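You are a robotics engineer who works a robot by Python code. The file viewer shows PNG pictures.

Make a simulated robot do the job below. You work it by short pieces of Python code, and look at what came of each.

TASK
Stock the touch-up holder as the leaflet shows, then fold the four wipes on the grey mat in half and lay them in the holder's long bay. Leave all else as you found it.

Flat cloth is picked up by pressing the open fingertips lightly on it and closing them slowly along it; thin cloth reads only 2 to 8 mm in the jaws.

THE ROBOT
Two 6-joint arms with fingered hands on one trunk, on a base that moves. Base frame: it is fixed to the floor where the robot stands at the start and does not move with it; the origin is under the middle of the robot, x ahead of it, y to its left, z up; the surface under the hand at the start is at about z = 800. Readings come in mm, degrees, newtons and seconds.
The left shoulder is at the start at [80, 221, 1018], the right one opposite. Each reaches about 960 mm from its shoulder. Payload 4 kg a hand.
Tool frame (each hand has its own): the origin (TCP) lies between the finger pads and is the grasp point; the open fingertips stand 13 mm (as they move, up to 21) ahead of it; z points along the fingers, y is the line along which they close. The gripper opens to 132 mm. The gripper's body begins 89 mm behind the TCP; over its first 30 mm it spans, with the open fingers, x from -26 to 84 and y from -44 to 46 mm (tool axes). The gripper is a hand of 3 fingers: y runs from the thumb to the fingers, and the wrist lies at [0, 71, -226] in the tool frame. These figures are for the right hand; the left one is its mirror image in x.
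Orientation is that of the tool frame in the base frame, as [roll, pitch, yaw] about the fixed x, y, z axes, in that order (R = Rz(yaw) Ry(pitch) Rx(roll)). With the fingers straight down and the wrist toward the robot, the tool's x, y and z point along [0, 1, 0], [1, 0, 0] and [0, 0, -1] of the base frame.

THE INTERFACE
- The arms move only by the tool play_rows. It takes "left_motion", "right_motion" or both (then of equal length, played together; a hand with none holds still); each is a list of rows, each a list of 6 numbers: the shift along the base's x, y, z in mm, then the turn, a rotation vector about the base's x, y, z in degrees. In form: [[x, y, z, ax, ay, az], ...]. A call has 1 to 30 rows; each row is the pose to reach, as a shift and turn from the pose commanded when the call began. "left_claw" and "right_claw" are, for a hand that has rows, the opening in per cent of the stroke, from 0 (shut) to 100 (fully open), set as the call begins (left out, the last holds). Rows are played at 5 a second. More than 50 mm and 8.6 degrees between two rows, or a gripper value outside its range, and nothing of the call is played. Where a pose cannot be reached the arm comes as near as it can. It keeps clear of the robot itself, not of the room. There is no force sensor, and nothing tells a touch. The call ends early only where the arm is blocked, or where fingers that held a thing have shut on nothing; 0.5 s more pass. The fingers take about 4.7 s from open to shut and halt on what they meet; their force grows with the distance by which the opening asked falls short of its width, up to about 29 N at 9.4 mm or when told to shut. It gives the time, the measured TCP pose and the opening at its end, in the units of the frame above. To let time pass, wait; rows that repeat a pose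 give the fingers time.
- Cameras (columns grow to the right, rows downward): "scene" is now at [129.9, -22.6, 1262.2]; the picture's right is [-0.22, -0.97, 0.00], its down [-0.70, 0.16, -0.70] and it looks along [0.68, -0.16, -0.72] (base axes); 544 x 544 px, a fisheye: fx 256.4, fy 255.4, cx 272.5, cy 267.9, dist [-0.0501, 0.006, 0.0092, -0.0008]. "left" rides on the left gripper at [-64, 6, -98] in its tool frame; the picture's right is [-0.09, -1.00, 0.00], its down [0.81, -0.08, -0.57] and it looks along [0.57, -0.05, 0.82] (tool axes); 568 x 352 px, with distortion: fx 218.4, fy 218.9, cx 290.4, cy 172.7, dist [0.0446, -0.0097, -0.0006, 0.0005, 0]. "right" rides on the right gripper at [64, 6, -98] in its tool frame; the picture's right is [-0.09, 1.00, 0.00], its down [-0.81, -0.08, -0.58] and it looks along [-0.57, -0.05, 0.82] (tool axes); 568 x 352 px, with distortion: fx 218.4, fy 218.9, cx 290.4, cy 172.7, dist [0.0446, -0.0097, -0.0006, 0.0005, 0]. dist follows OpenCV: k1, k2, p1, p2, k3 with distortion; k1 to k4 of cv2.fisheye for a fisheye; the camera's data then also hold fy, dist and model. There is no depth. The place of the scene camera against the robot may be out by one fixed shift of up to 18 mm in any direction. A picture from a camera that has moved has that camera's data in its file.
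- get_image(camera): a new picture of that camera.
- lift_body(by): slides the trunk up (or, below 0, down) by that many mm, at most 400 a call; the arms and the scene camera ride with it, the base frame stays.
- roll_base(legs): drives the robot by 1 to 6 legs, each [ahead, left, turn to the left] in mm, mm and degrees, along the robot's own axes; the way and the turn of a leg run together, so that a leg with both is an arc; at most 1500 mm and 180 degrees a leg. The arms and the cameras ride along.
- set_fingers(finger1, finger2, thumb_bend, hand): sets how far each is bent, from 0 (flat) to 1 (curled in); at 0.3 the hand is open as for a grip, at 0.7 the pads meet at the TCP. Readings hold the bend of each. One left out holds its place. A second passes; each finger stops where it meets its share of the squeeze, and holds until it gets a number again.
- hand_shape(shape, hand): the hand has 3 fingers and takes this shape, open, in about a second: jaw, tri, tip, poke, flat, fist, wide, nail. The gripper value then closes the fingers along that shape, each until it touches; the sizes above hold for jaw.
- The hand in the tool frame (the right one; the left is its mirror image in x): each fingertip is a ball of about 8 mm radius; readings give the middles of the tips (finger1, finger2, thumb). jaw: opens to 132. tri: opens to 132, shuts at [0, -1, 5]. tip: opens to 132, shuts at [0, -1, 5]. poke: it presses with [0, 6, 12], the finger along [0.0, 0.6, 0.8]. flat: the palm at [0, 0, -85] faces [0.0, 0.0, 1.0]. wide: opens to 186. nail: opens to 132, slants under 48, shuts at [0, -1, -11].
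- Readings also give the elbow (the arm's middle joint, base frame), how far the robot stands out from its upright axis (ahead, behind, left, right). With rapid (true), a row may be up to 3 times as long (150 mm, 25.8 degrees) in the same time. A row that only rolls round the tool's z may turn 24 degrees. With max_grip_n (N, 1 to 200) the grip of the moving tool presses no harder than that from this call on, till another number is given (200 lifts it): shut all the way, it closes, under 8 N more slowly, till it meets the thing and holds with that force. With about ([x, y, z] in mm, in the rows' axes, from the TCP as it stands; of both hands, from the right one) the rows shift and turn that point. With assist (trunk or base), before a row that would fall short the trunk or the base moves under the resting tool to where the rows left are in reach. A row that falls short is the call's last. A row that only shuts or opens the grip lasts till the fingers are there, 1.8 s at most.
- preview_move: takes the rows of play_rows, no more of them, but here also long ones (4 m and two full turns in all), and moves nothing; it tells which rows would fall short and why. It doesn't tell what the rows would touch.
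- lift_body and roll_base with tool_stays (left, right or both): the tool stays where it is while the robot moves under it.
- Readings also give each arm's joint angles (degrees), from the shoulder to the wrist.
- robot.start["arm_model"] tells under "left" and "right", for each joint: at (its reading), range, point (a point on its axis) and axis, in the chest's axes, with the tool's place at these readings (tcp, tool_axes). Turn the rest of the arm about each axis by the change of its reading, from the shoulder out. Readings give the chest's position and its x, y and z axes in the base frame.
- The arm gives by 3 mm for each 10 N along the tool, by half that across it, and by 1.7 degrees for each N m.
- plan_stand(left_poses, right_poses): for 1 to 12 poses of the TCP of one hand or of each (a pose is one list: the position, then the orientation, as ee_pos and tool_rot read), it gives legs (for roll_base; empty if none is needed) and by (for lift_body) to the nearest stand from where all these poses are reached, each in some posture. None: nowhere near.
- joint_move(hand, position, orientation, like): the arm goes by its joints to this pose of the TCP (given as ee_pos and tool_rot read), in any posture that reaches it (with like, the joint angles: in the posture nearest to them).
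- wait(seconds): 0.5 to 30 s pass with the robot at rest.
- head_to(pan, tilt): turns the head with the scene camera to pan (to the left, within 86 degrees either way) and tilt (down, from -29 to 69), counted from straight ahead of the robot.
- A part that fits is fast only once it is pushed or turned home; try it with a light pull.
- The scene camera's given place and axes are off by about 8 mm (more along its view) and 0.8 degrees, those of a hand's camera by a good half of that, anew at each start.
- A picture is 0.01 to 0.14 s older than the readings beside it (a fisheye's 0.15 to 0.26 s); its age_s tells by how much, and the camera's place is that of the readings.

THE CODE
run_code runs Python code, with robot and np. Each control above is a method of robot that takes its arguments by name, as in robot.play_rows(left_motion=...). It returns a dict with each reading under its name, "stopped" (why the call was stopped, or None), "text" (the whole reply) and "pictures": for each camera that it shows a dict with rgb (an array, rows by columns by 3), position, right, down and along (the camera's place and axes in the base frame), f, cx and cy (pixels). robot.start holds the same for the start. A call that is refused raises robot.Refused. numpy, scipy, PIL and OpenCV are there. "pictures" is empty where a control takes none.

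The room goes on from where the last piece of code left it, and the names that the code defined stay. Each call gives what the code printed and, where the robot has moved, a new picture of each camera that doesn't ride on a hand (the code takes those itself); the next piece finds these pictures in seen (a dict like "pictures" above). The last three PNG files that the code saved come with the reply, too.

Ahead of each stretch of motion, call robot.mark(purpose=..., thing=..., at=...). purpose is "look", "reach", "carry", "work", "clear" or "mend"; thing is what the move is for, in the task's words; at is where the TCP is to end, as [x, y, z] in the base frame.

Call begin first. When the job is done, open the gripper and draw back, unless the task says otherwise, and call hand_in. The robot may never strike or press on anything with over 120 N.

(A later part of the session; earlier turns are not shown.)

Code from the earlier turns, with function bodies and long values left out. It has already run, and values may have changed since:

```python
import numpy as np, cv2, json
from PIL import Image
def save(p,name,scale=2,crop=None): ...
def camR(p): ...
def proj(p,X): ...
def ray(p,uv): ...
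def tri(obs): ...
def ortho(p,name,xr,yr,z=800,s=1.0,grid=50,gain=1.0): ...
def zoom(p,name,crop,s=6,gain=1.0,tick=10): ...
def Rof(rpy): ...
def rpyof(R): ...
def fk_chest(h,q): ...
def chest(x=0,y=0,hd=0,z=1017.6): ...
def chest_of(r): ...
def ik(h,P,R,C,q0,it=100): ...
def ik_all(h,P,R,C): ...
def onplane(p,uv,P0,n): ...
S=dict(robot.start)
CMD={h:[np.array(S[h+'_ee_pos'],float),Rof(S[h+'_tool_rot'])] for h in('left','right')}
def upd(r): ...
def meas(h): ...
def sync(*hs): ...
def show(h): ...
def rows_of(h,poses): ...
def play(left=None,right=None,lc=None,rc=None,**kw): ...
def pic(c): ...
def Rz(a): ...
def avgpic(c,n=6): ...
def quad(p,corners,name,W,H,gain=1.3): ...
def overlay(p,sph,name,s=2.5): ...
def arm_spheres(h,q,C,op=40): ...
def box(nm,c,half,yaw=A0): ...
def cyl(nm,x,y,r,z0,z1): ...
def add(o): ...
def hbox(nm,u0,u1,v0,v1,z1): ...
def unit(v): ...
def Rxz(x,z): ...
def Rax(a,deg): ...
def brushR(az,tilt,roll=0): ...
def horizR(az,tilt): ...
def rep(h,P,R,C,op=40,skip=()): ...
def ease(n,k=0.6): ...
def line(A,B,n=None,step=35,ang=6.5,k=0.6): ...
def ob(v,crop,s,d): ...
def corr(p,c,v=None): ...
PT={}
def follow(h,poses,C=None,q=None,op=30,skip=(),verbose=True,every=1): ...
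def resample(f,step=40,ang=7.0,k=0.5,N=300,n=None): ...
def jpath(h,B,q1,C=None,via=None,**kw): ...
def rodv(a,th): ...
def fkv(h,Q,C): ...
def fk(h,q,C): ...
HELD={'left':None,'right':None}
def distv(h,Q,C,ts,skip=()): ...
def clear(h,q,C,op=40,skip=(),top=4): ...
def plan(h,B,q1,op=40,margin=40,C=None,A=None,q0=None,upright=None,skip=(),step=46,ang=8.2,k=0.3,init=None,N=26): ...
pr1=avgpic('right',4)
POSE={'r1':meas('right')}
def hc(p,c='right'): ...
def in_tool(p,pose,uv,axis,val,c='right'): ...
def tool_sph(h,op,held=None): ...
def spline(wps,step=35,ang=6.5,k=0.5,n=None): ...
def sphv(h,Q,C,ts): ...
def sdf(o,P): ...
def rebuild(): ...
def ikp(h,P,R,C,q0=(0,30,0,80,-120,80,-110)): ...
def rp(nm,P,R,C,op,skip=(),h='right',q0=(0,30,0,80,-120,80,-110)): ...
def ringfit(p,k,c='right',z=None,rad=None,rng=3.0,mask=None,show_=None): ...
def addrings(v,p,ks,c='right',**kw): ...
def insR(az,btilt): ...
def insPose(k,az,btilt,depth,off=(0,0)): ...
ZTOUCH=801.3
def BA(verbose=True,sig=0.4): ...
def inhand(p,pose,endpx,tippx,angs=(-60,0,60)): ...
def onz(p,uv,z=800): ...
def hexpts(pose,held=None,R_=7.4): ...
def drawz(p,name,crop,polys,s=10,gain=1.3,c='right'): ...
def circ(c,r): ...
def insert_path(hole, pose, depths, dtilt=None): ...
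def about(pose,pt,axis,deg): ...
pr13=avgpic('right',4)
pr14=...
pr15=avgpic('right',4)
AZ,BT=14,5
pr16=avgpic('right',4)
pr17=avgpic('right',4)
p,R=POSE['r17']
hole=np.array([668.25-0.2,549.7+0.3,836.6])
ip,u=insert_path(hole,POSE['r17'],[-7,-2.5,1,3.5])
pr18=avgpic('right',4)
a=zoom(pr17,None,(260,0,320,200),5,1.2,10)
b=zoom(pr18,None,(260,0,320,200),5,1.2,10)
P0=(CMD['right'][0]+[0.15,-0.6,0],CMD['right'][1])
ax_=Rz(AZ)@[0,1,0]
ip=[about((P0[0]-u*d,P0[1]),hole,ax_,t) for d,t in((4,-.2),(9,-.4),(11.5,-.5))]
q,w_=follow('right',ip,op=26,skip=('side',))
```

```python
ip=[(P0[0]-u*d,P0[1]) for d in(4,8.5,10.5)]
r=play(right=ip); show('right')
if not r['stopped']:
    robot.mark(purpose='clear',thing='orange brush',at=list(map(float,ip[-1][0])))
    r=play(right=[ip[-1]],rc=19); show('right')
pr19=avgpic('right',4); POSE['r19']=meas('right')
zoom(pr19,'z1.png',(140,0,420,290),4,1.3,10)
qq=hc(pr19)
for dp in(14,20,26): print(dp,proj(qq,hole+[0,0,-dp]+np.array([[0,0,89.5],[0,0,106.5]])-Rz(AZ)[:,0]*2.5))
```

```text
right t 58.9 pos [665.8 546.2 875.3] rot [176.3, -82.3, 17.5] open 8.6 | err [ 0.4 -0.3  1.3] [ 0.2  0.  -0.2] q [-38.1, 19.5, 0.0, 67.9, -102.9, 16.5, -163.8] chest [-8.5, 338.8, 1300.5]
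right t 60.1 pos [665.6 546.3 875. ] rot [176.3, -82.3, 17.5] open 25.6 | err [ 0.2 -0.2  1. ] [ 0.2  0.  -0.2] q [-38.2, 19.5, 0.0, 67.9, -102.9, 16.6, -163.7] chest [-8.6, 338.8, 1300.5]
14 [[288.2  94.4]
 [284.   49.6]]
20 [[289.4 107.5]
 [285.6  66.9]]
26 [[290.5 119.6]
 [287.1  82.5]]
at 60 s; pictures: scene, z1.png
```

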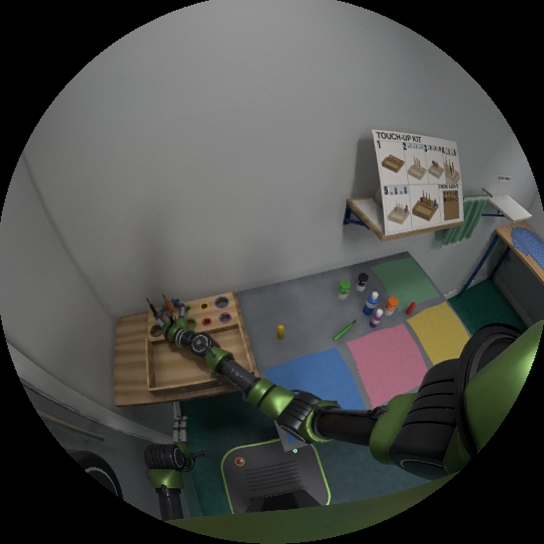

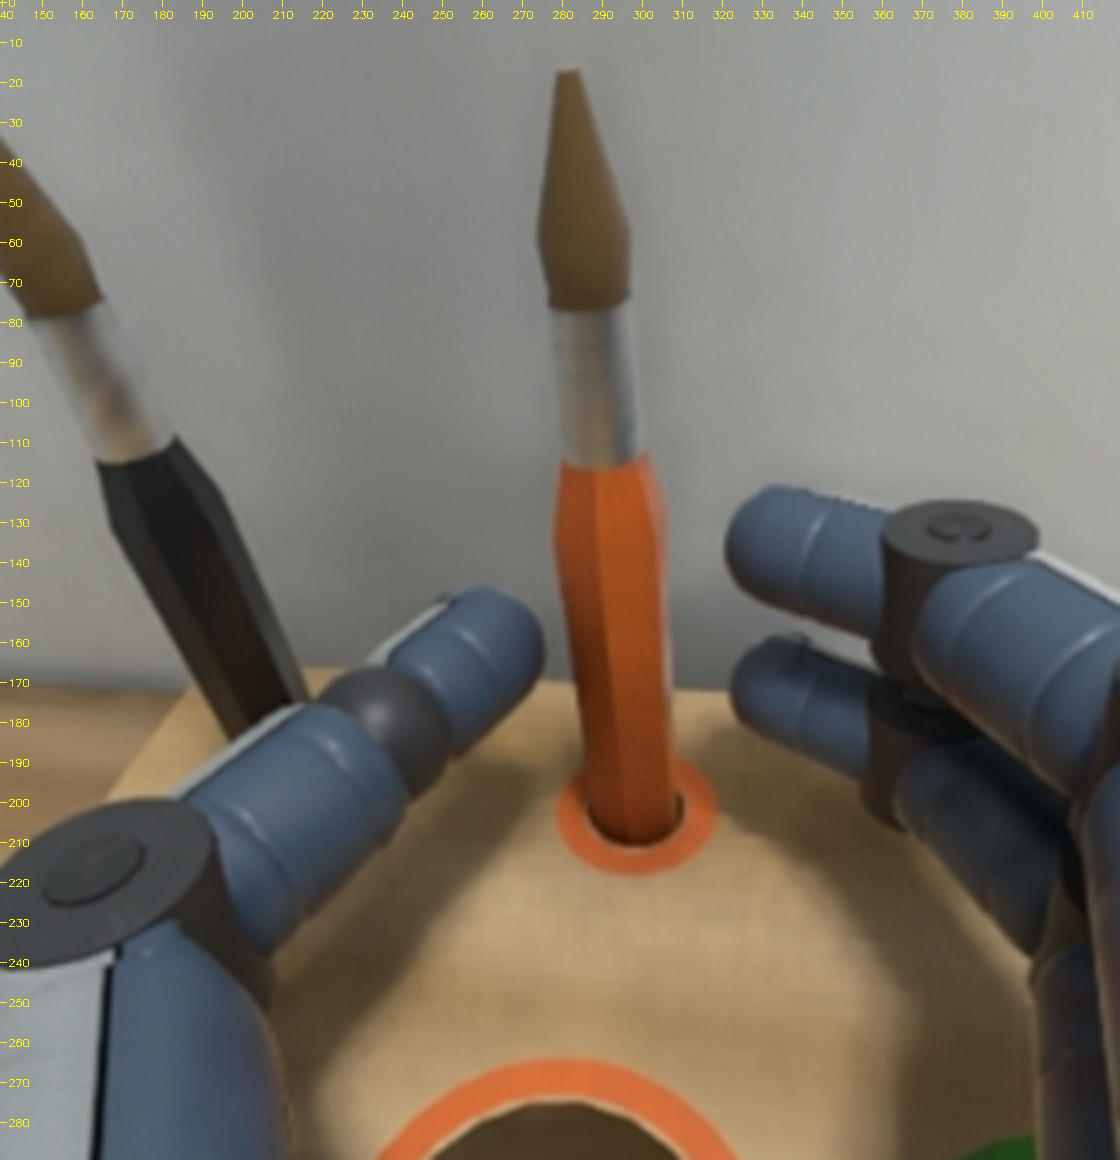

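```python
add(cyl('obrush',*PT['Hob'][:2],9,836,938))
q=hc(pr14); g=onz(q,np.array([[683,710],[618,730],[317,815]])/3+[140,0]-.5,ZTOUCH+7.4); print(g)
q=hc(pr13); g2=onz(q,np.array([[963,677],[918,688],[880,703],[686,770]])/2.5-.5,ZTOUCH+7.4); print(g2)
psq=pic('scene'); print(onz(hc(psq,'scene'),[[333.5,339],[354,320.5]],808))
zoom(psq,'z1.png',(320,280,400,350),10,1.5,10)
d=g[0]-g[2]; azg=np.degrees(np.arctan2(d[1],d[0])); bg=Rz(azg)[:,0]; gE=g[1]-bg*90; print(azg,gE)
Gg=gE+bg*68; Gg[2]=812.3; GP=(Gg,brushR(azg,2.5,-1.5))
C=chest_of(S); W2=(Gg+[0,0,20]-bg*3,brushR(azg,0,-2))
zt=CMD['right'][1][:,2]
OUT=(CMD['right'][0]-zt*36+[0,0,24],Rax(Rz(AZ)@[0,1,0],3)@CMD['right'][1])
q=ik('right',*OUT,C,S['right_joint angles'])[0]; q1=ikp('right',*W2,C)[0]
pl=plan('right',W2,q1,op=25,margin=45,A=OUT,q0=q,k=0.5)
path=line(CMD['right'],OUT,n=2,k=0.0)+pl; follow('right',path,op=25)
```

```text
[[495.8 -78.7 808.7]
 [488.3 -62.8 808.7]
 [453.9  22.9 808.7]]
[[501.9 -95.2 808.7]
 [497.2 -77.3 808.7]
 [488.9 -62.3 808.7]
 [452.1  22.6 808.7]]
[[448.9  23.5 808. ]
 [496.5 -75.5 808. ]]
-67.57744475108649 [454.   20.4 808.7]
0 [648. 542. 888.] [ -39.   17.   75. -121.   18. -145.] e0.0 dq19 [(8, 'obrush', 'thumb'), (24, 'hfront', 'fore'), (29, 'hblock', 'lug')]
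1 [631. 538. 903.] [ -40.   14.   82. -134.   21. -130.] e0.0 dq15 [(23, 'obrush', 'thumb'), (40, 'hfront', 'fore'), (45, 'hblock', 'f2')]
2 [631. 519. 905.] [ -38.   12.   86. -134.   23. -128.] e0.0 dq3 [(23, 'obrush', 'thumb'), (43, 'hfront', 'fore'), (47, 'hblock', 'f2')]
3 [630. 495. 908.] [ -36.   10.   90. -134.   25. -126.] e0.0 dq4 [(35, 'obrush', 'thumb'), (47, 'hfront', 'fore'), (48, 'hright', 'fore')]
4 [627. 468. 912.] [ -33.    7.   94. -133.   28. -123.] e0.0 dq4 [(49, 'hright', 'wrist'), (52, 'hblock', 'f2'), (53, 'hfront', 'fore')]
5 [624. 437. 916.] [ -30.    5.   99. -133.   31. -120.] e0.0 dq5 [(54, 'hright', 'wrist'), (56, 'hblock', 'f2'), (61, 'hfront', 'fore')]
6 [623. 402. 919.] [ -26.    3.  103. -132.   35. -116.] e0.0 dq4 [(56, 'hright', 'f2'), (58, 'hblock', 'f2'), (69, 'mat', 'elbow')]
7 [624. 364. 919.] [ -22.    1.  106. -132.   39. -111.] e0.0 dq5 [(45, 'hright', 'f2'), (57, 'hblock', 'f2'), (72, 'mat', 'elbow')]
8 [629. 325. 914.] [ -17.    1.  108. -133.   42. -104.] e0.0 dq6 [(48, 'hright', 'f2'), (51, 'hblock', 'f2'), (75, 'mat', 'elbow')]
9 [636. 285. 906.] [ -12.    1.  109. -133.   46.  -98.] e0.0 dq7 [(58, 'hblock', 'f2'), (66, 'hright', 'f2'), (76, 'mat', 'elbow')]
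10 [640. 246. 898.] [  -8.    2.  109. -135.   50.  -90.] e0.0 dq7 [(66, 'ycr', 'f2'), (70, 'mat', 'f2'), (72, 'hblock', 'thumb')]
11 [637. 209. 892.] [  -4.    3.  110. -137.   54.  -82.] e0.0 dq8 [(62, 'ycr', 'f2'), (64, 'mat', 'f2'), (84, 'wall', 'thumb')]
12 [626. 174. 886.] [   0.    3.  112. -140.   58.  -75.] e0.0 dq8 [(59, 'mat', 'f2'), (65, 'ycr', 'f2'), (95, 'wall', 'thumb')]
13 [608. 141. 882.] [   4.    2.  114. -143.   63.  -67.] e0.0 dq7 [(55, 'mat', 'f2'), (74, 'ycr', 'f2'), (113, 'wall', 'thumb')]
14 [587. 110. 876.] [   7.    2.  116. -145.   67.  -61.] e0.0 dq6 [(52, 'mat', 'f2'), (87, 'ycr', 'f2'), (134, 'wall', 'thumb')]
15 [566.  81. 870.] [  10.    2.  117. -147.   72.  -56.] e0.0 dq5 [(47, 'mat', 'f2'), (97, 'ycr', 'thumb'), (122, 'gpot', 'f1')]
16 [546.  55. 863.] [  14.    2.  118. -149.   76.  -52.] e0.0 dq4 [(41, 'mat', 'f2'), (110, 'gpot', 'f1'), (110, 'ycr', 'thumb')]
17 [529.  30. 855.] [  17.    3.  117. -150.   80.  -49.] e0.0 dq4 [(35, 'mat', 'f2'), (105, 'gpot', 'f1'), (113, 'bbot', 'cam')]
18 [514.   8. 847.] [  20.    3.  116. -151.   84.  -47.] e0.0 dq3 [(29, 'mat', 'f2'), (86, 'bbot', 'cam'), (92, 'bbot2', 'cam')]
19 [501. -11. 841.] [  23.    4.  115. -151.   87.  -45.] e0.0 dq3 [(24, 'mat', 'f2'), (63, 'bbot', 'cam'), (71, 'bbot2', 'cam')]
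20 [489. -27. 836.] [  25.    5.  113. -152.   89.  -43.] e0.0 dq3 [(21, 'mat', 'f2'), (45, 'bbot', 'cam'), (55, 'bbot2', 'cam')]
21 [479. -40. 832.] [  27.    6.  112. -152.   91.  -42.] e0.0 dq2 [(17, 'mat', 'thumb'), (33, 'bbot', 'cam'), (44, 'bbot2', 'cam')]
at 60 s; pictures: z1.png
```

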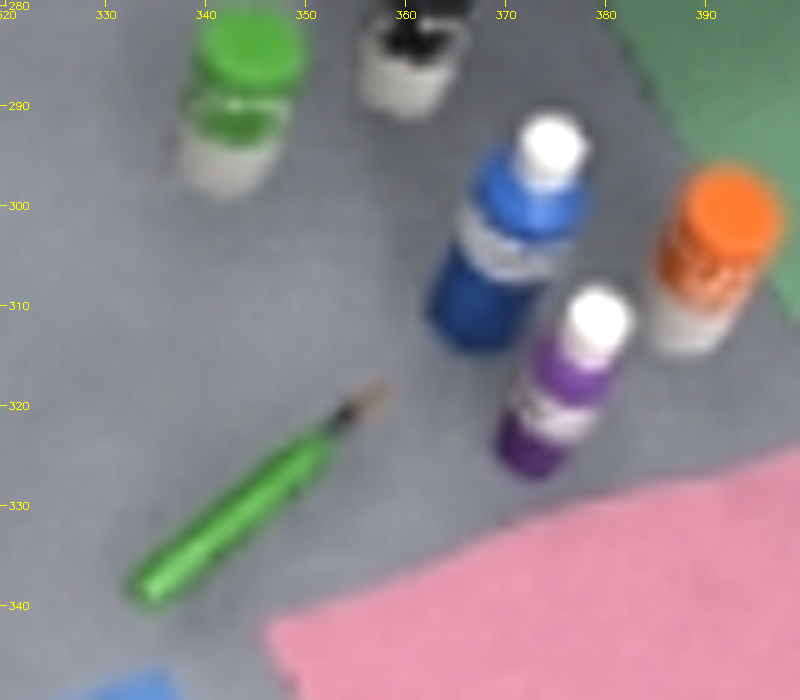

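```python
robot.mark(purpose='reach',thing='green brush',at=list(map(float,Gg)))
r=play(right=path); show('right')
pr20=avgpic('right',4); POSE['r20']=meas('right')
zoom(pr20,'z1.png',(0,0,568,352),2.5,1.3,20)
zoom(pr20,'z2.png',(260,10,340,240),5,1.4,10)
```

```text
right t 65.8 pos [479.5 -40.4 833. ] rot [177.7, 0.2, -67.5] open 25.9 | err [ 0.7 -0.7  0.7] [0.1 0.4 0.1] q [26.8, 6.2, 0.0, 112.3, -152.1, 91.7, -41.9] chest [-8.9, 337.3, 1300.5]
at 66 s; pictures: scene, z1.png, z2.png
```

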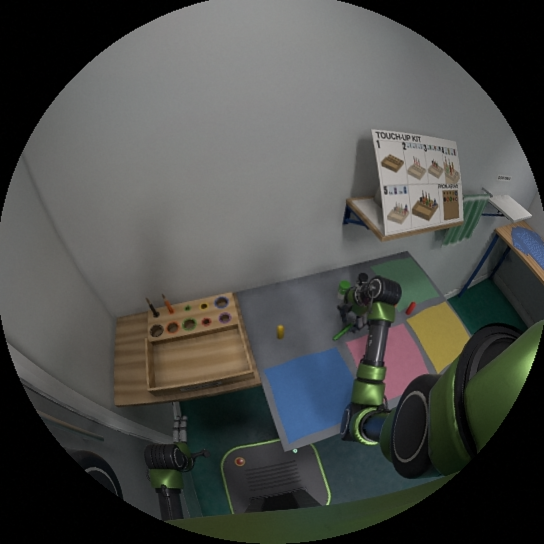

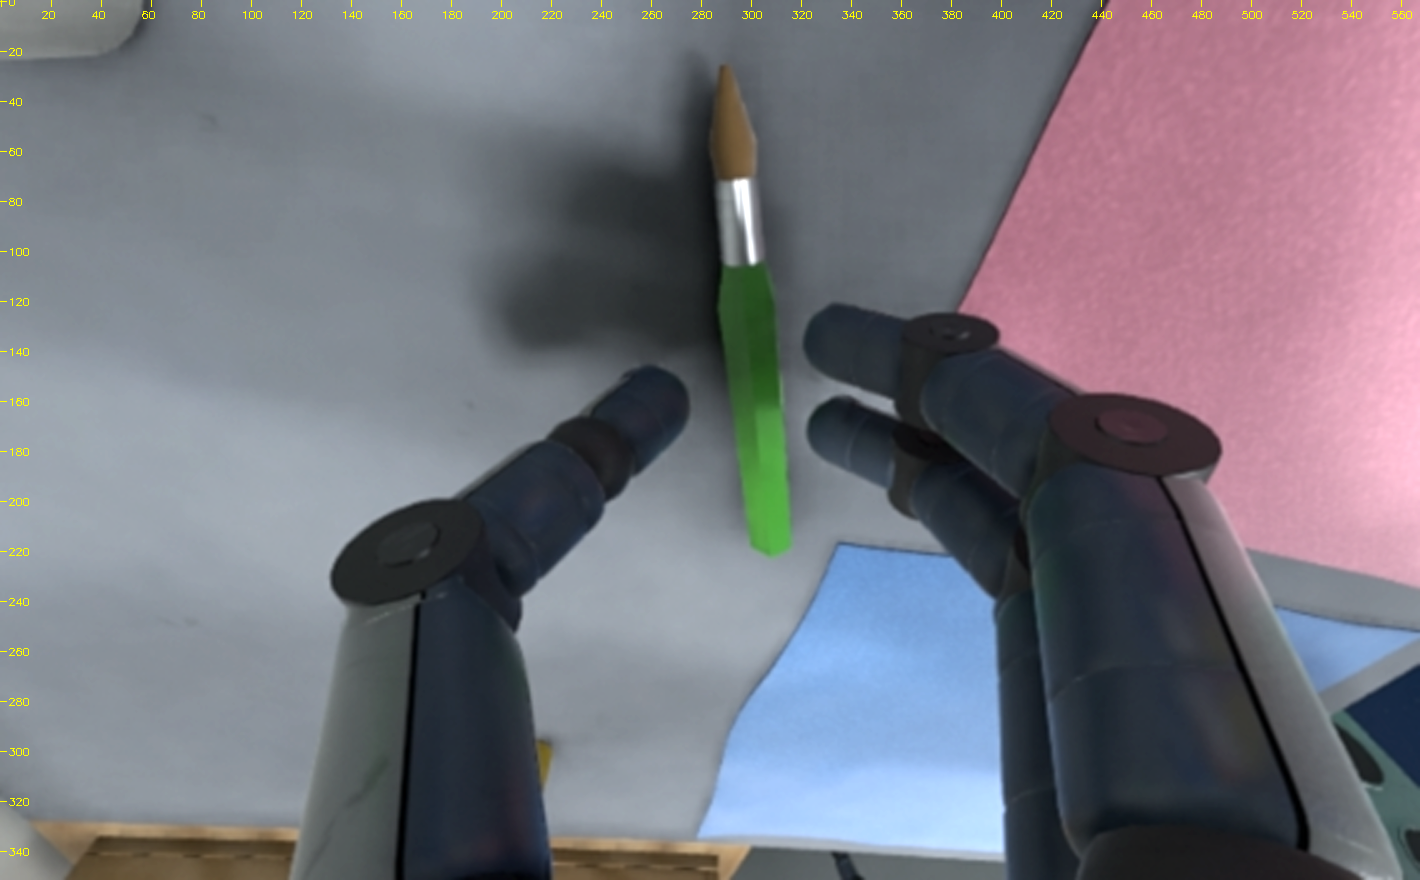

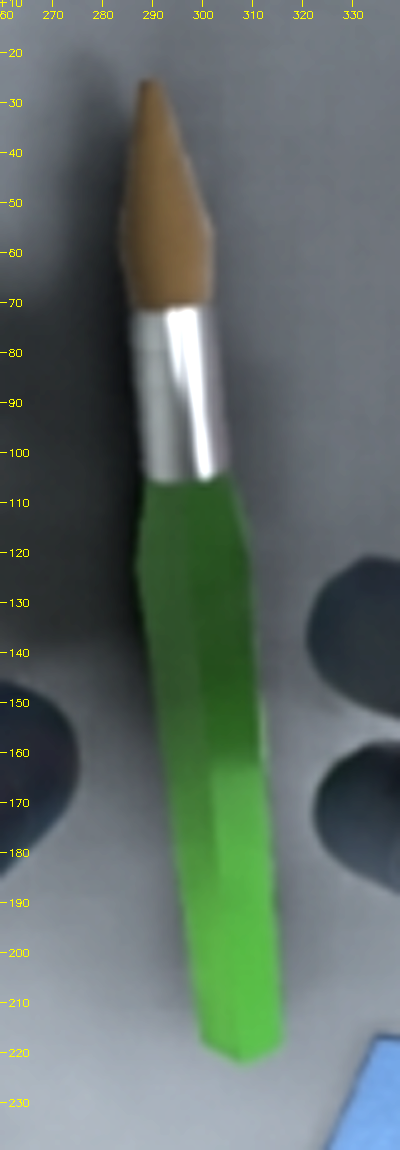

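```python
q=hc(pr20); t_=onz(q,[[289.2,25.5]],ZTOUCH+7.4)[0]; e_=onz(q,[[308,222]],ZTOUCH+14.8)[0]; e_[2]=t_[2]; print(t_,e_,np.linalg.norm(t_-e_))
d=t_-e_; azg=np.degrees(np.arctan2(d[1],d[0])); bg=Rz(azg)[:,0]
err=meas('right')[0]-CMD['right'][0]
Gg=e_+bg*69-err*[1,1,0]+Rz(azg)[:,1]*(-0.6); Gg[2]=812.0; GP=(Gg,brushR(azg,2.5,-1.5)); print(azg,Gg)
path=line(CMD['right'],GP,n=4,k=0.8); q,w_=follow('right',path,op=25,skip=('tips',))
r=play(right=path); show('right')
ez=meas('right')[0][2]-CMD['right'][0][2]
if not r['stopped'] and 1.5<ez<4:
    r=play(right=[GP],rc=0,max_grip_n=7); show('right'); print(S['right_fingertips'])
pr21=avgpic('right',4); POSE['r21']=meas('right')
zoom(pr21,'z1.png',(240,20,360,260),5,1.5,10)
zoom(pr21,'z2.png',(280,205,330,255),16,1.3,5)
```

```text
[501.6 -96.5 808.7] [450.9  19.8 808.7] 126.91342509218975
-66.44695423718461 [477.2 -42.9 812. ]
0 [479. -40. 829.] [  27.    6.  112. -152.   91.  -42.] e0.0 dq1 [(29, 'bbot', 'cam'), (40, 'bbot2', 'cam'), (45, 'pbot', 'cam')]
1 [478. -41. 822.] [  28.    6.  111. -151.   91.  -43.] e0.0 dq1 [(23, 'bbot', 'cam'), (32, 'bbot2', 'cam'), (38, 'pbot', 'cam')]
2 [478. -42. 815.] [  28.    6.  109. -150.   90.  -44.] e0.0 dq1 [(17, 'bbot', 'cam'), (25, 'bbot2', 'cam'), (32, 'pbot', 'cam')]
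3 [477. -43. 812.] [  28.    6.  109. -149.   90.  -44.] e0.0 dq1 [(14, 'bbot', 'cam'), (21, 'bbot2', 'cam'), (28, 'pbot', 'cam')]
right t 66.8 pos [478.  -43.  814.7] rot [178.2, 2.4, -66.6] open 26.3 | err [ 0.8 -0.1  2.7] [-0.2  0.2 -0.1] q [28.3, 6.0, 0.0, 109.1, -149.5, 90.6, -44.1] chest [-9.1, 337.5, 1300.6]
right t 68.4 pos [478.6 -42.8 814.8] rot [178.4, 2.3, -66.6] open 10.8 | err [1.4 0.1 2.8] [-0.2  0.  -0.1] q [28.3, 6.0, 0.0, 109.1, -149.3, 90.5, -44.2] chest [-9.0, 337.7, 1300.5]
[[11.8, 11.1, 4.5], [-12.8, 11.4, 5.4], [0.3, -16.4, 4.3]]
at 68 s; pictures: scene, z1.png, z2.png
```

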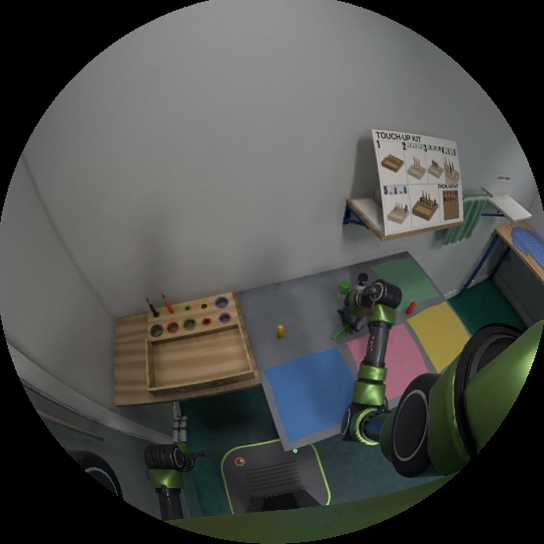

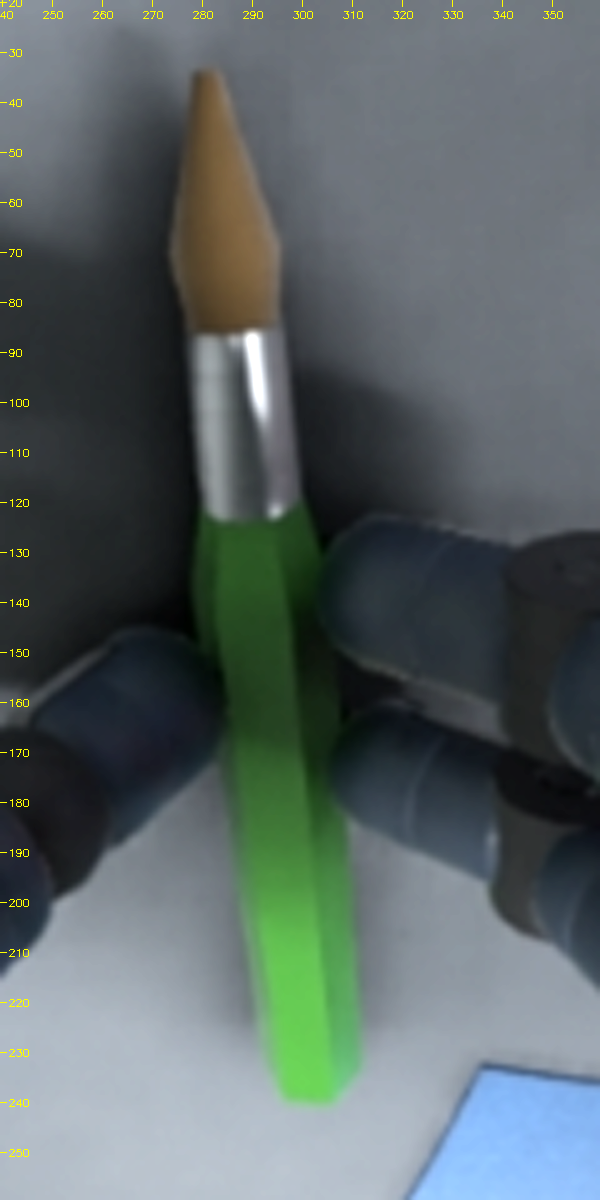

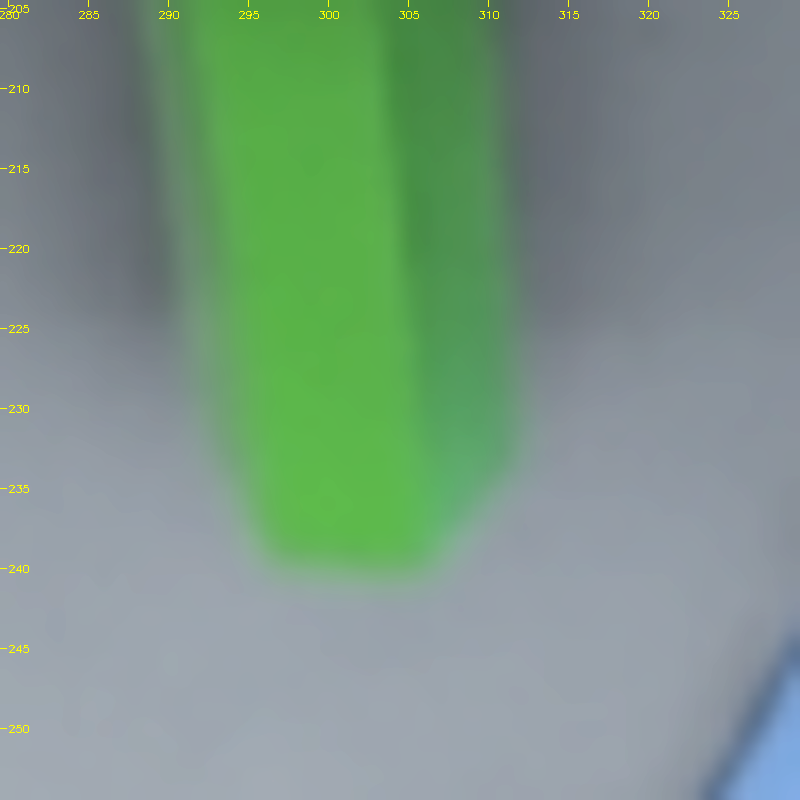

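```python
robot.mark(purpose='carry',thing='green brush',at=[668,485,888])
r=play(right=[(Gg+[0,0,4],GP[1]),(Gg+[0,0,10],GP[1]),(Gg+[0,1,17],GP[1])]); show('right'); print(S['right_fingertips'])
pr22=avgpic('right',4); POSE['r22']=meas('right')
a=zoom(pr21,None,(250,20,350,260),5,1.5,10); b=zoom(pr22,None,(250,20,350,260),5,1.5,10)
Image.fromarray(np.concatenate([a,b],1)).save('z1.png')
a=zoom(pr21,None,(280,210,320,250),14,1.3,5); b=zoom(pr22,None,(280,210,320,250),14,1.3,5)
Image.fromarray(np.concatenate([a,b],1)).save('z2.png')
```

```text
right t 69.5 pos [477.4 -42.2 829.9] rot [178.2, 2.4, -66.7] open 10.4 | err [ 0.2 -0.3  0.9] [-0.2  0.2 -0.2] q [28.2, 6.7, 0.0, 110.9, -149.5, 92.9, -42.7] chest [-8.9, 337.2, 1300.5]
[[11.8, 11.1, 4.5], [-12.8, 11.4, 5.4], [0.0, -15.9, 3.7]]
at 69 s; pictures: scene, z1.png, z2.png
```

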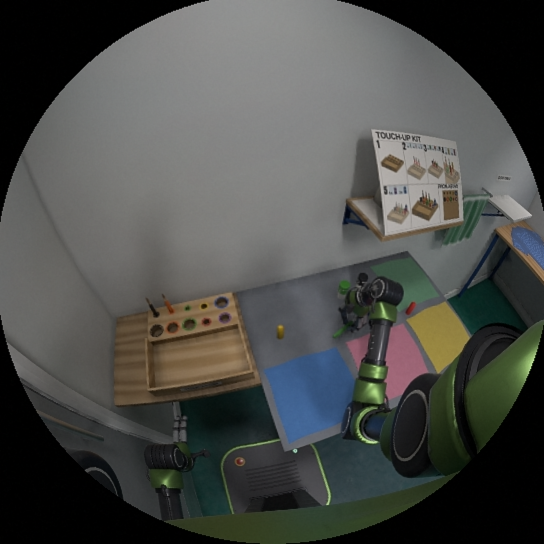

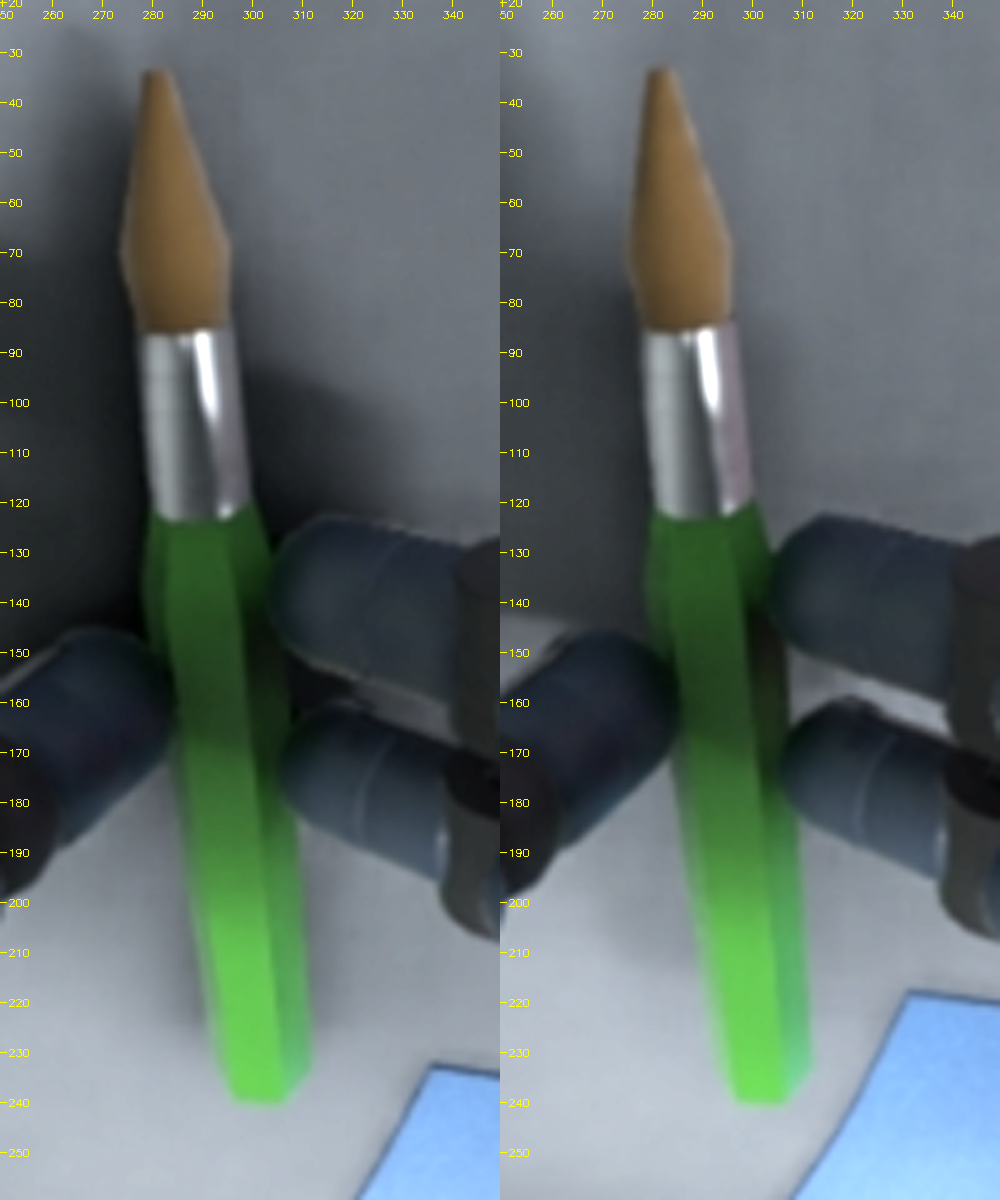

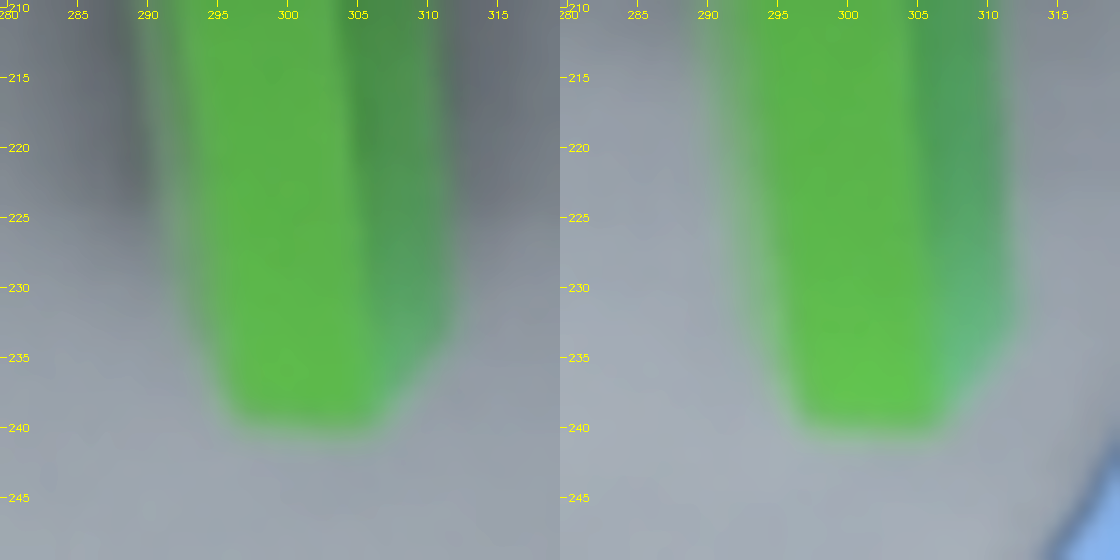

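```python
HELD['right']=inhand(pr21,POSE['r21'],np.array([[292.2,231.3],[296.3,239.7],[306,240.5],[312.2,233.2]]),(281,33.5),angs=(-90,-30,30,90)); print(HELD['right'])
C=chest_of(S); AZ,BT=6,4
PRE=insPose('Hgb',AZ,BT,-11); PRE=(PRE[0]+[-1.5,0.3,-1],PRE[1]); UP=(PRE[0]+[-4,-6,26],PRE[1])
q1,e=ik('right',*UP,C,(-30,30,0,70,-120,25,-140)); print(q1,e)
pl=plan('right',UP,q1,op=10,margin=35,k=0.35,step=44,ang=7.5)
path=pl+line(UP,PRE,n=3,k=0)[0:1]+[(PRE[0]+[0,0,5],PRE[1]),PRE]
path[-3]=(PRE[0]+[-1,-2,14],PRE[1])
q,w_=follow('right',path,op=10,every=2)
follow('right',[insPose('Hgb',AZ,BT,d) for d in(0,10,20)],q=q,op=26,skip=('side','hblock'));
```

```text
fit [453.2  20.5   7.6 -11.8] res [ 0.1  0.3 -0.4 -0.2  0.2 -0.1  0.1  0.1] len 126.85967288065805
(array([-67.9,  -2.1,   8.8]), array([58.9, -3.1,  3.6]), 7)
[ -35.4   13.6    0.    86.1 -141.8   18.  -123.3] 0.0045205940701490855
0 [494. -28. 836.] [  26.    7.  112. -149.   90.  -44.] e0.0 dq3 [(19, 'mat', 'held'), (39, 'bbot2', 'held'), (40, 'bbot', 'cam')]
2 [530.   6. 853.] [  20.    6.  113. -149.   85.  -48.] e0.0 dq3 [(28, 'mat', 'held'), (41, 'gpot', 'held'), (85, 'bbot2', 'held')]
4 [571.  49. 870.] [  14.    6.  114. -149.   77.  -54.] e0.0 dq4 [(36, 'mat', 'held'), (61, 'gpot', 'held'), (78, 'ycr', 'held')]
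6 [613.  97. 883.] [   7.    6.  112. -147.   68.  -62.] e0.0 dq5 [(39, 'mat', 'held'), (68, 'ycr', 'held'), (87, 'wall', 'held')]
8 [646. 151. 897.] [  -0.    6.  110. -146.   58.  -73.] e0.0 dq6 [(42, 'mat', 'held'), (52, 'wall', 'held'), (81, 'ycr', 'lug')]
10 [661. 214. 917.] [  -8.    5.  109. -146.   48.  -84.] e0.0 dq5 [(38, 'wall', 'held'), (53, 'mat', 'held'), (67, 'hblock', 'held')]
12 [664. 287. 941.] [ -17.    4.  108. -146.   39.  -95.] e0.0 dq5 [(35, 'hblock', 'held'), (38, 'wall', 'held'), (68, 'hright', 'held')]
14 [666. 362. 951.] [ -24.    6.  102. -145.   31. -106.] e0.0 dq5 [(39, 'wall', 'held'), (41, 'hblock', 'held'), (79, 'mat', 'elbow')]
16 [669. 427. 948.] [ -31.   10.   94. -143.   24. -115.] e0.0 dq5 [(36, 'hblock', 'held'), (38, 'wall', 'held'), (63, 'hfront', 'fore')]
18 [667. 479. 941.] [ -35.   14.   86. -142.   18. -123.] e0.0 dq4 [(29, 'hblock', 'held'), (31, 'obrush', 'thumb'), (41, 'wall', 'held')]
20 [671. 485. 920.] [ -36.   15.   81. -134.   15. -132.] e0.0 dq4 [(8, 'hblock', 'held'), (24, 'obrush', 'thumb'), (36, 'hfront', 'fore')]
21 [671. 485. 915.] [ -36.   15.   80. -131.   14. -134.] e0.0 dq2 [(3, 'hblock', 'held'), (24, 'obrush', 'thumb'), (32, 'hfront', 'fore')]
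0 [672. 485. 905.] [ -36.   15.   79. -126.   13. -140.] e0.0 dq6 [(18, 'obrush', 'thumb'), (25, 'hfront', 'fore'), (30, 'hright', 'fore')]
1 [671. 485. 895.] [ -36.   15.   77. -120.   12. -146.] e0.0 dq6 [(19, 'hfront', 'fore'), (19, 'obrush', 'thumb'), (24, 'hright', 'fore')]
2 [671. 485. 885.] [ -36.   15.   75. -113.   12. -153.] e0.0 dq7 [(12, 'hfront', 'fore'), (17, 'hright', 'fore'), (19, 'obrush', 'thumb')]
at 69 s; pictures: none, as the robot has not moved
```

```python
r=play(right=path); show('right')
pr23=avgpic('right',4); POSE['r23']=meas('right')
drawz(pr23,'z1.png',(260,190,350,280),[(hexpts(POSE['r23']),(0,255,255)),(circ(PT['Hgb'],13.5),(255,0,255))],s=12,gain=1.5)
a=zoom(pr22,None,(250,20,350,260),5,1.5,10); b=zoom(pr23,None,(250,20,350,260),5,1.2,10)
Image.fromarray(np.concatenate([a,b],1)).save('z2.png')
print(ringfit(pr23,'Hgb',rng=2.2), ringfit(pr23,'Hgb',rad=7.9,rng=1.6))
p,R=POSE['r23']; print('end',p+R@HELD['right'][0])
```

```text
right t 75.2 pos [671.8 485.3 915.7] rot [-174.4, -83.8, 0.1] open 10.1 | err [0.4 0.  0.8] [ 0.2 -0.1 -0.3] q [-35.8, 14.4, 0.0, 80.8, -132.0, 14.1, -133.5] chest [-8.6, 338.7, 1300.5]
(array([671.6, 488.2, 836.6]), np.float64(13.465096317282164), 29) (array([671.7, 488.2, 836.6]), np.float64(7.936027974890169), 51)
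end [672.9 488.3 847.3]
at 75 s; pictures: scene, z1.png, z2.png
```

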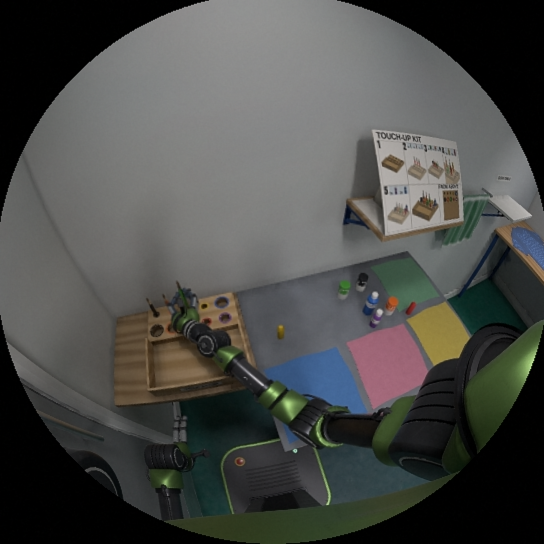

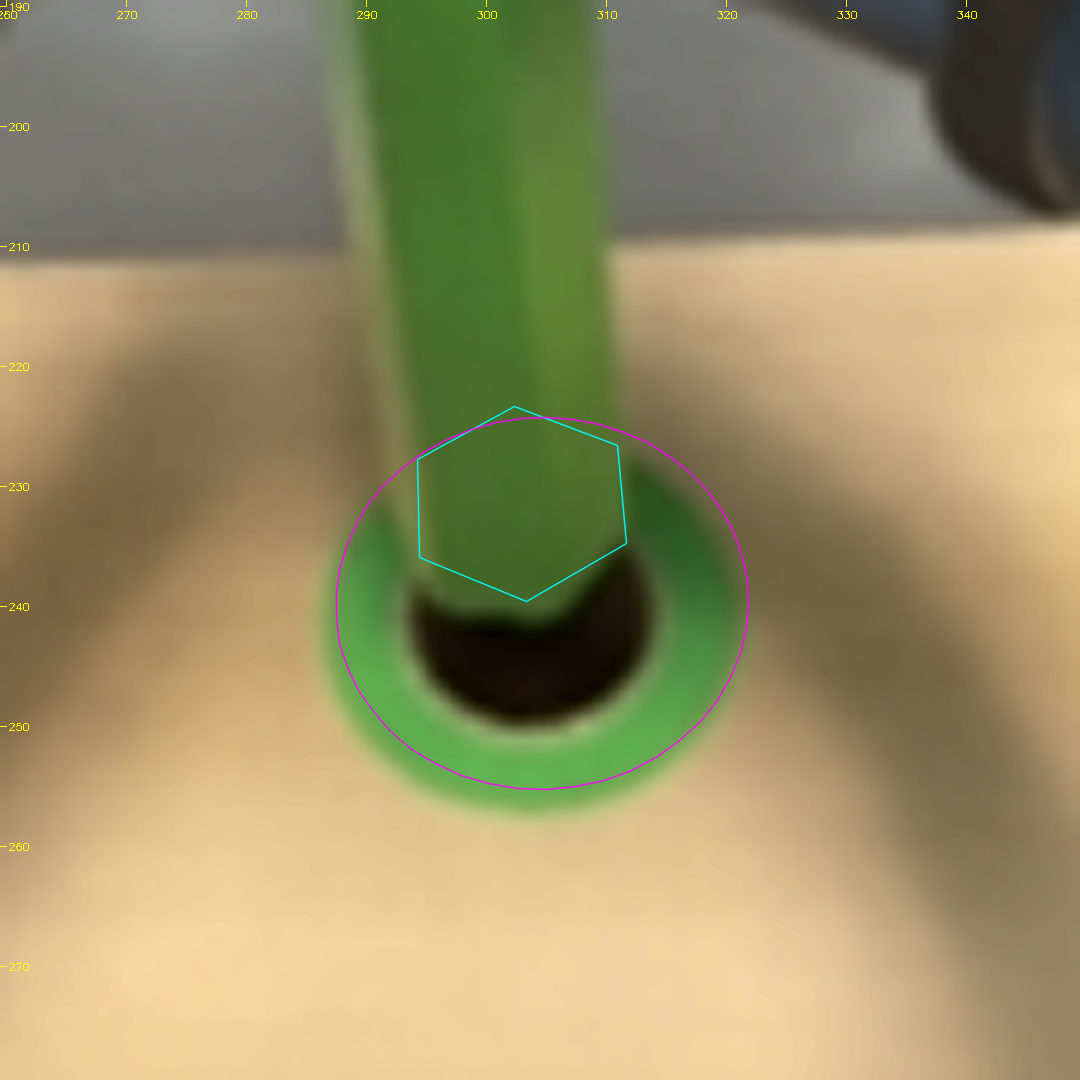

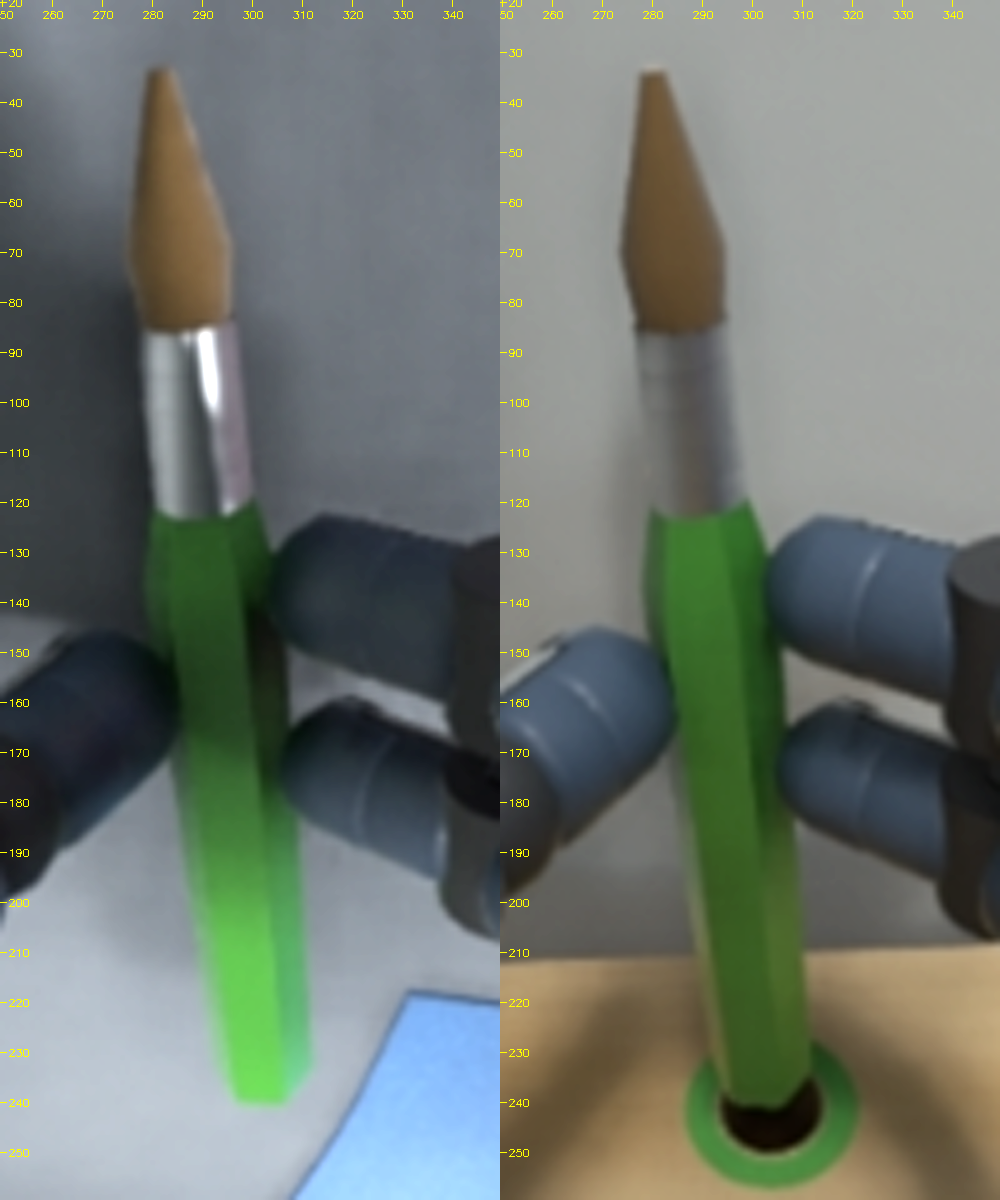

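```python
hole=np.array([671.8,487.95,836.6])
ip,u=insert_path(hole,POSE['r23'],[-6,-2,1,3.5])
r=play(right=ip); show('right')
pr24=avgpic('right',4); POSE['r24']=meas('right')
drawz(pr24,'z1.png',(260,180,350,270),[(hexpts(POSE['r24']),(0,255,255)),(circ(hole,13.5),(255,0,255))],s=12,gain=1.5)
```

```text
correction [-0.4 -0.3  0. ] height 10.7 lean [3.9 0.2]
right t 76.3 pos [670.3 484.7 901.6] rot [-174.4, -83.9, 0.1] open 10.1 | err [ 0.3 -0.3  0.9] [ 0.2 -0.2 -0.3] q [-35.9, 14.2, 0.0, 78.6, -124.4, 12.6, -141.4] chest [-8.6, 338.6, 1300.5]
at 76 s; pictures: scene, z1.png
```

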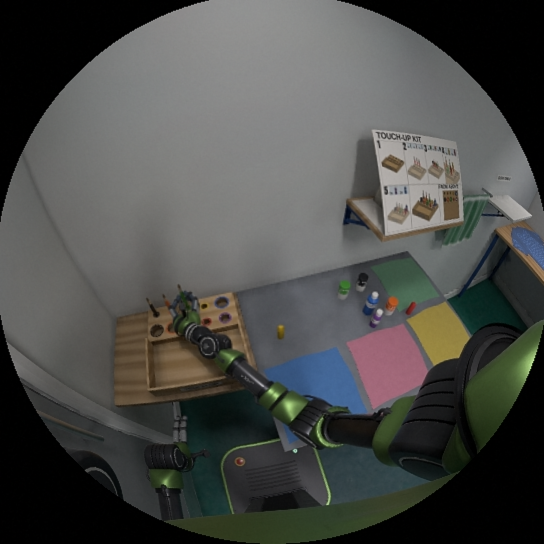

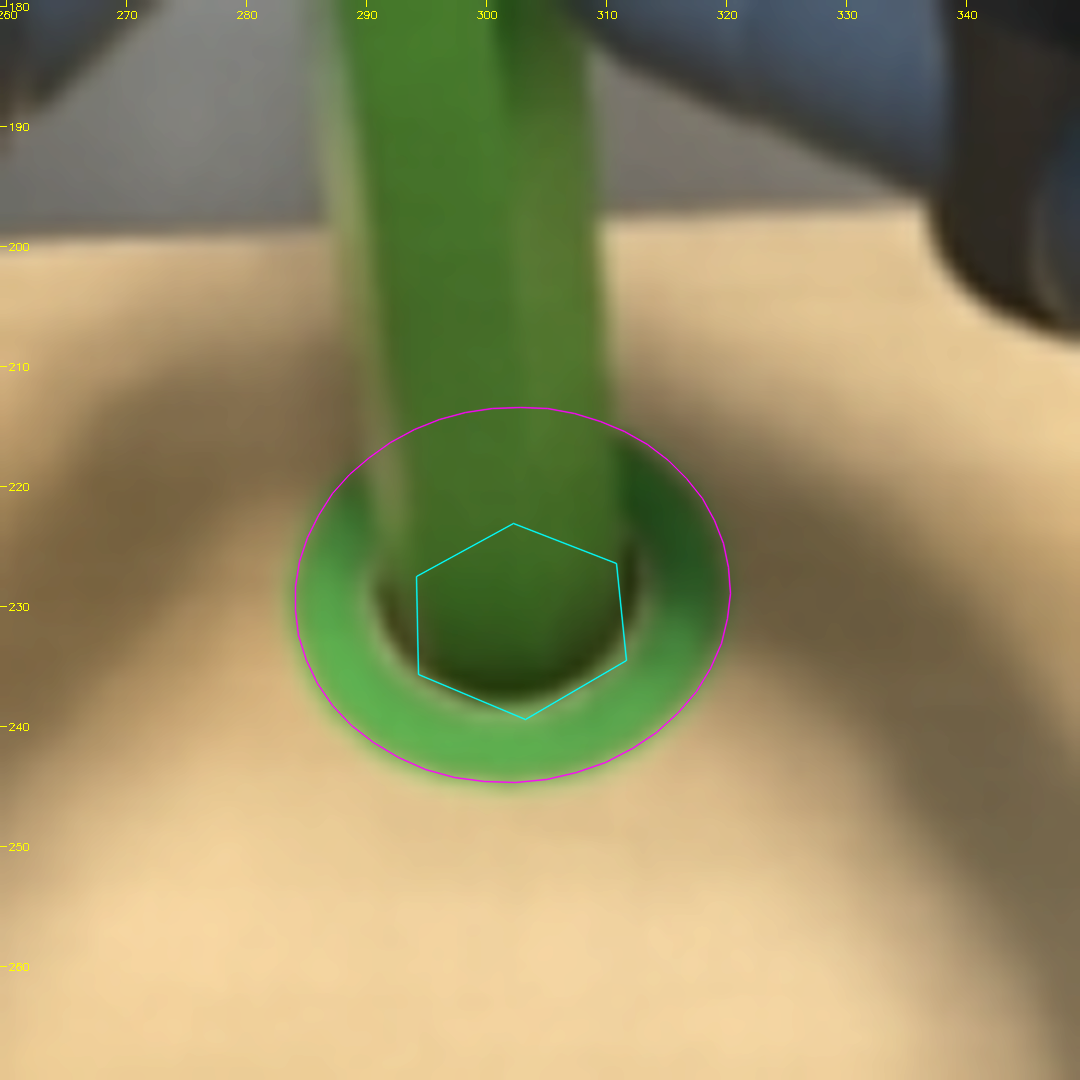

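```python
P0=CMD['right']; ax_=Rz(AZ)@[0,1,0]
ip=[about((P0[0]-u*d,P0[1]),hole,ax_,t) for d,t in((4,-.2),(10,-.4),(14.5,-.5))]
r=play(right=ip); show('right')
if not r['stopped']:
    robot.mark(purpose='clear',thing='green brush',at=list(map(float,ip[-1][0])))
    r=play(right=[ip[-1]],rc=19); show('right')
HELD['right']=None; add(cyl('gbrush',*PT['Hgb'][:2],9,836,938))
pr25=avgpic('right',4); POSE['r25']=meas('right')
zoom(pr25,'z1.png',(0,0,568,352),2.5,1.1,20)
ps8=avgpic('scene',4)
def cylpolys(c,prof,col=(255,0,255)): return [(circ([c[0],c[1],z],r_),col) for r_,z in prof]
polys=[]
for k in('gpot','kpot','opot'): polys+=cylpolys(PT[k],[(19.3,PT[k][2]),(19.3,801.3)]); print(k,PT[k])
polys+=cylpolys(PT['bbot'],[(10,PT['bbot'][2]),(19,801.3),(19,876)])+cylpolys(PT['pbot'],[(10,PT['pbot'][2]),(14,801.3),(14,858)])
print(PT['bbot'],PT['pbot'],PT['rcr'])
drawz(pr1,'z2.png',(80,50,420,352),polys,s=4,gain=1.5)
zoom(ps8,'z3.png',(260,275,430,350),8,1.6,10)
```

```text
right t 77.4 pos [669.1 484.5 887.1] rot [-176.1, -84.2, 1.9] open 10.1 | err [ 0.5 -0.4  0.9] [-0.  -0.  -0.2] q [-35.9, 14.2, 0.0, 76.0, -112.7, 11.2, -153.6] chest [-8.6, 338.6, 1300.5]
right t 78.5 pos [669.  484.4 887.1] rot [-176.1, -84.2, 1.8] open 24.1 | err [ 0.4 -0.5  0.9] [-0.  -0.  -0.3] q [-35.9, 14.2, 0.0, 76.0, -112.9, 11.2, -153.5] chest [-8.7, 338.6, 1300.5]
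gpot [620.6 -79.8 866.6]
kpot [ 638.  -168.1  865.7]
opot [ 498.1 -226.4  868.3]
[ 522.6 -145.4  903.7] [ 463.1 -139.8  884.1] [ 462.3 -308.3  861.4]
at 79 s; pictures: scene, z1.png, z2.png, z3.png
```

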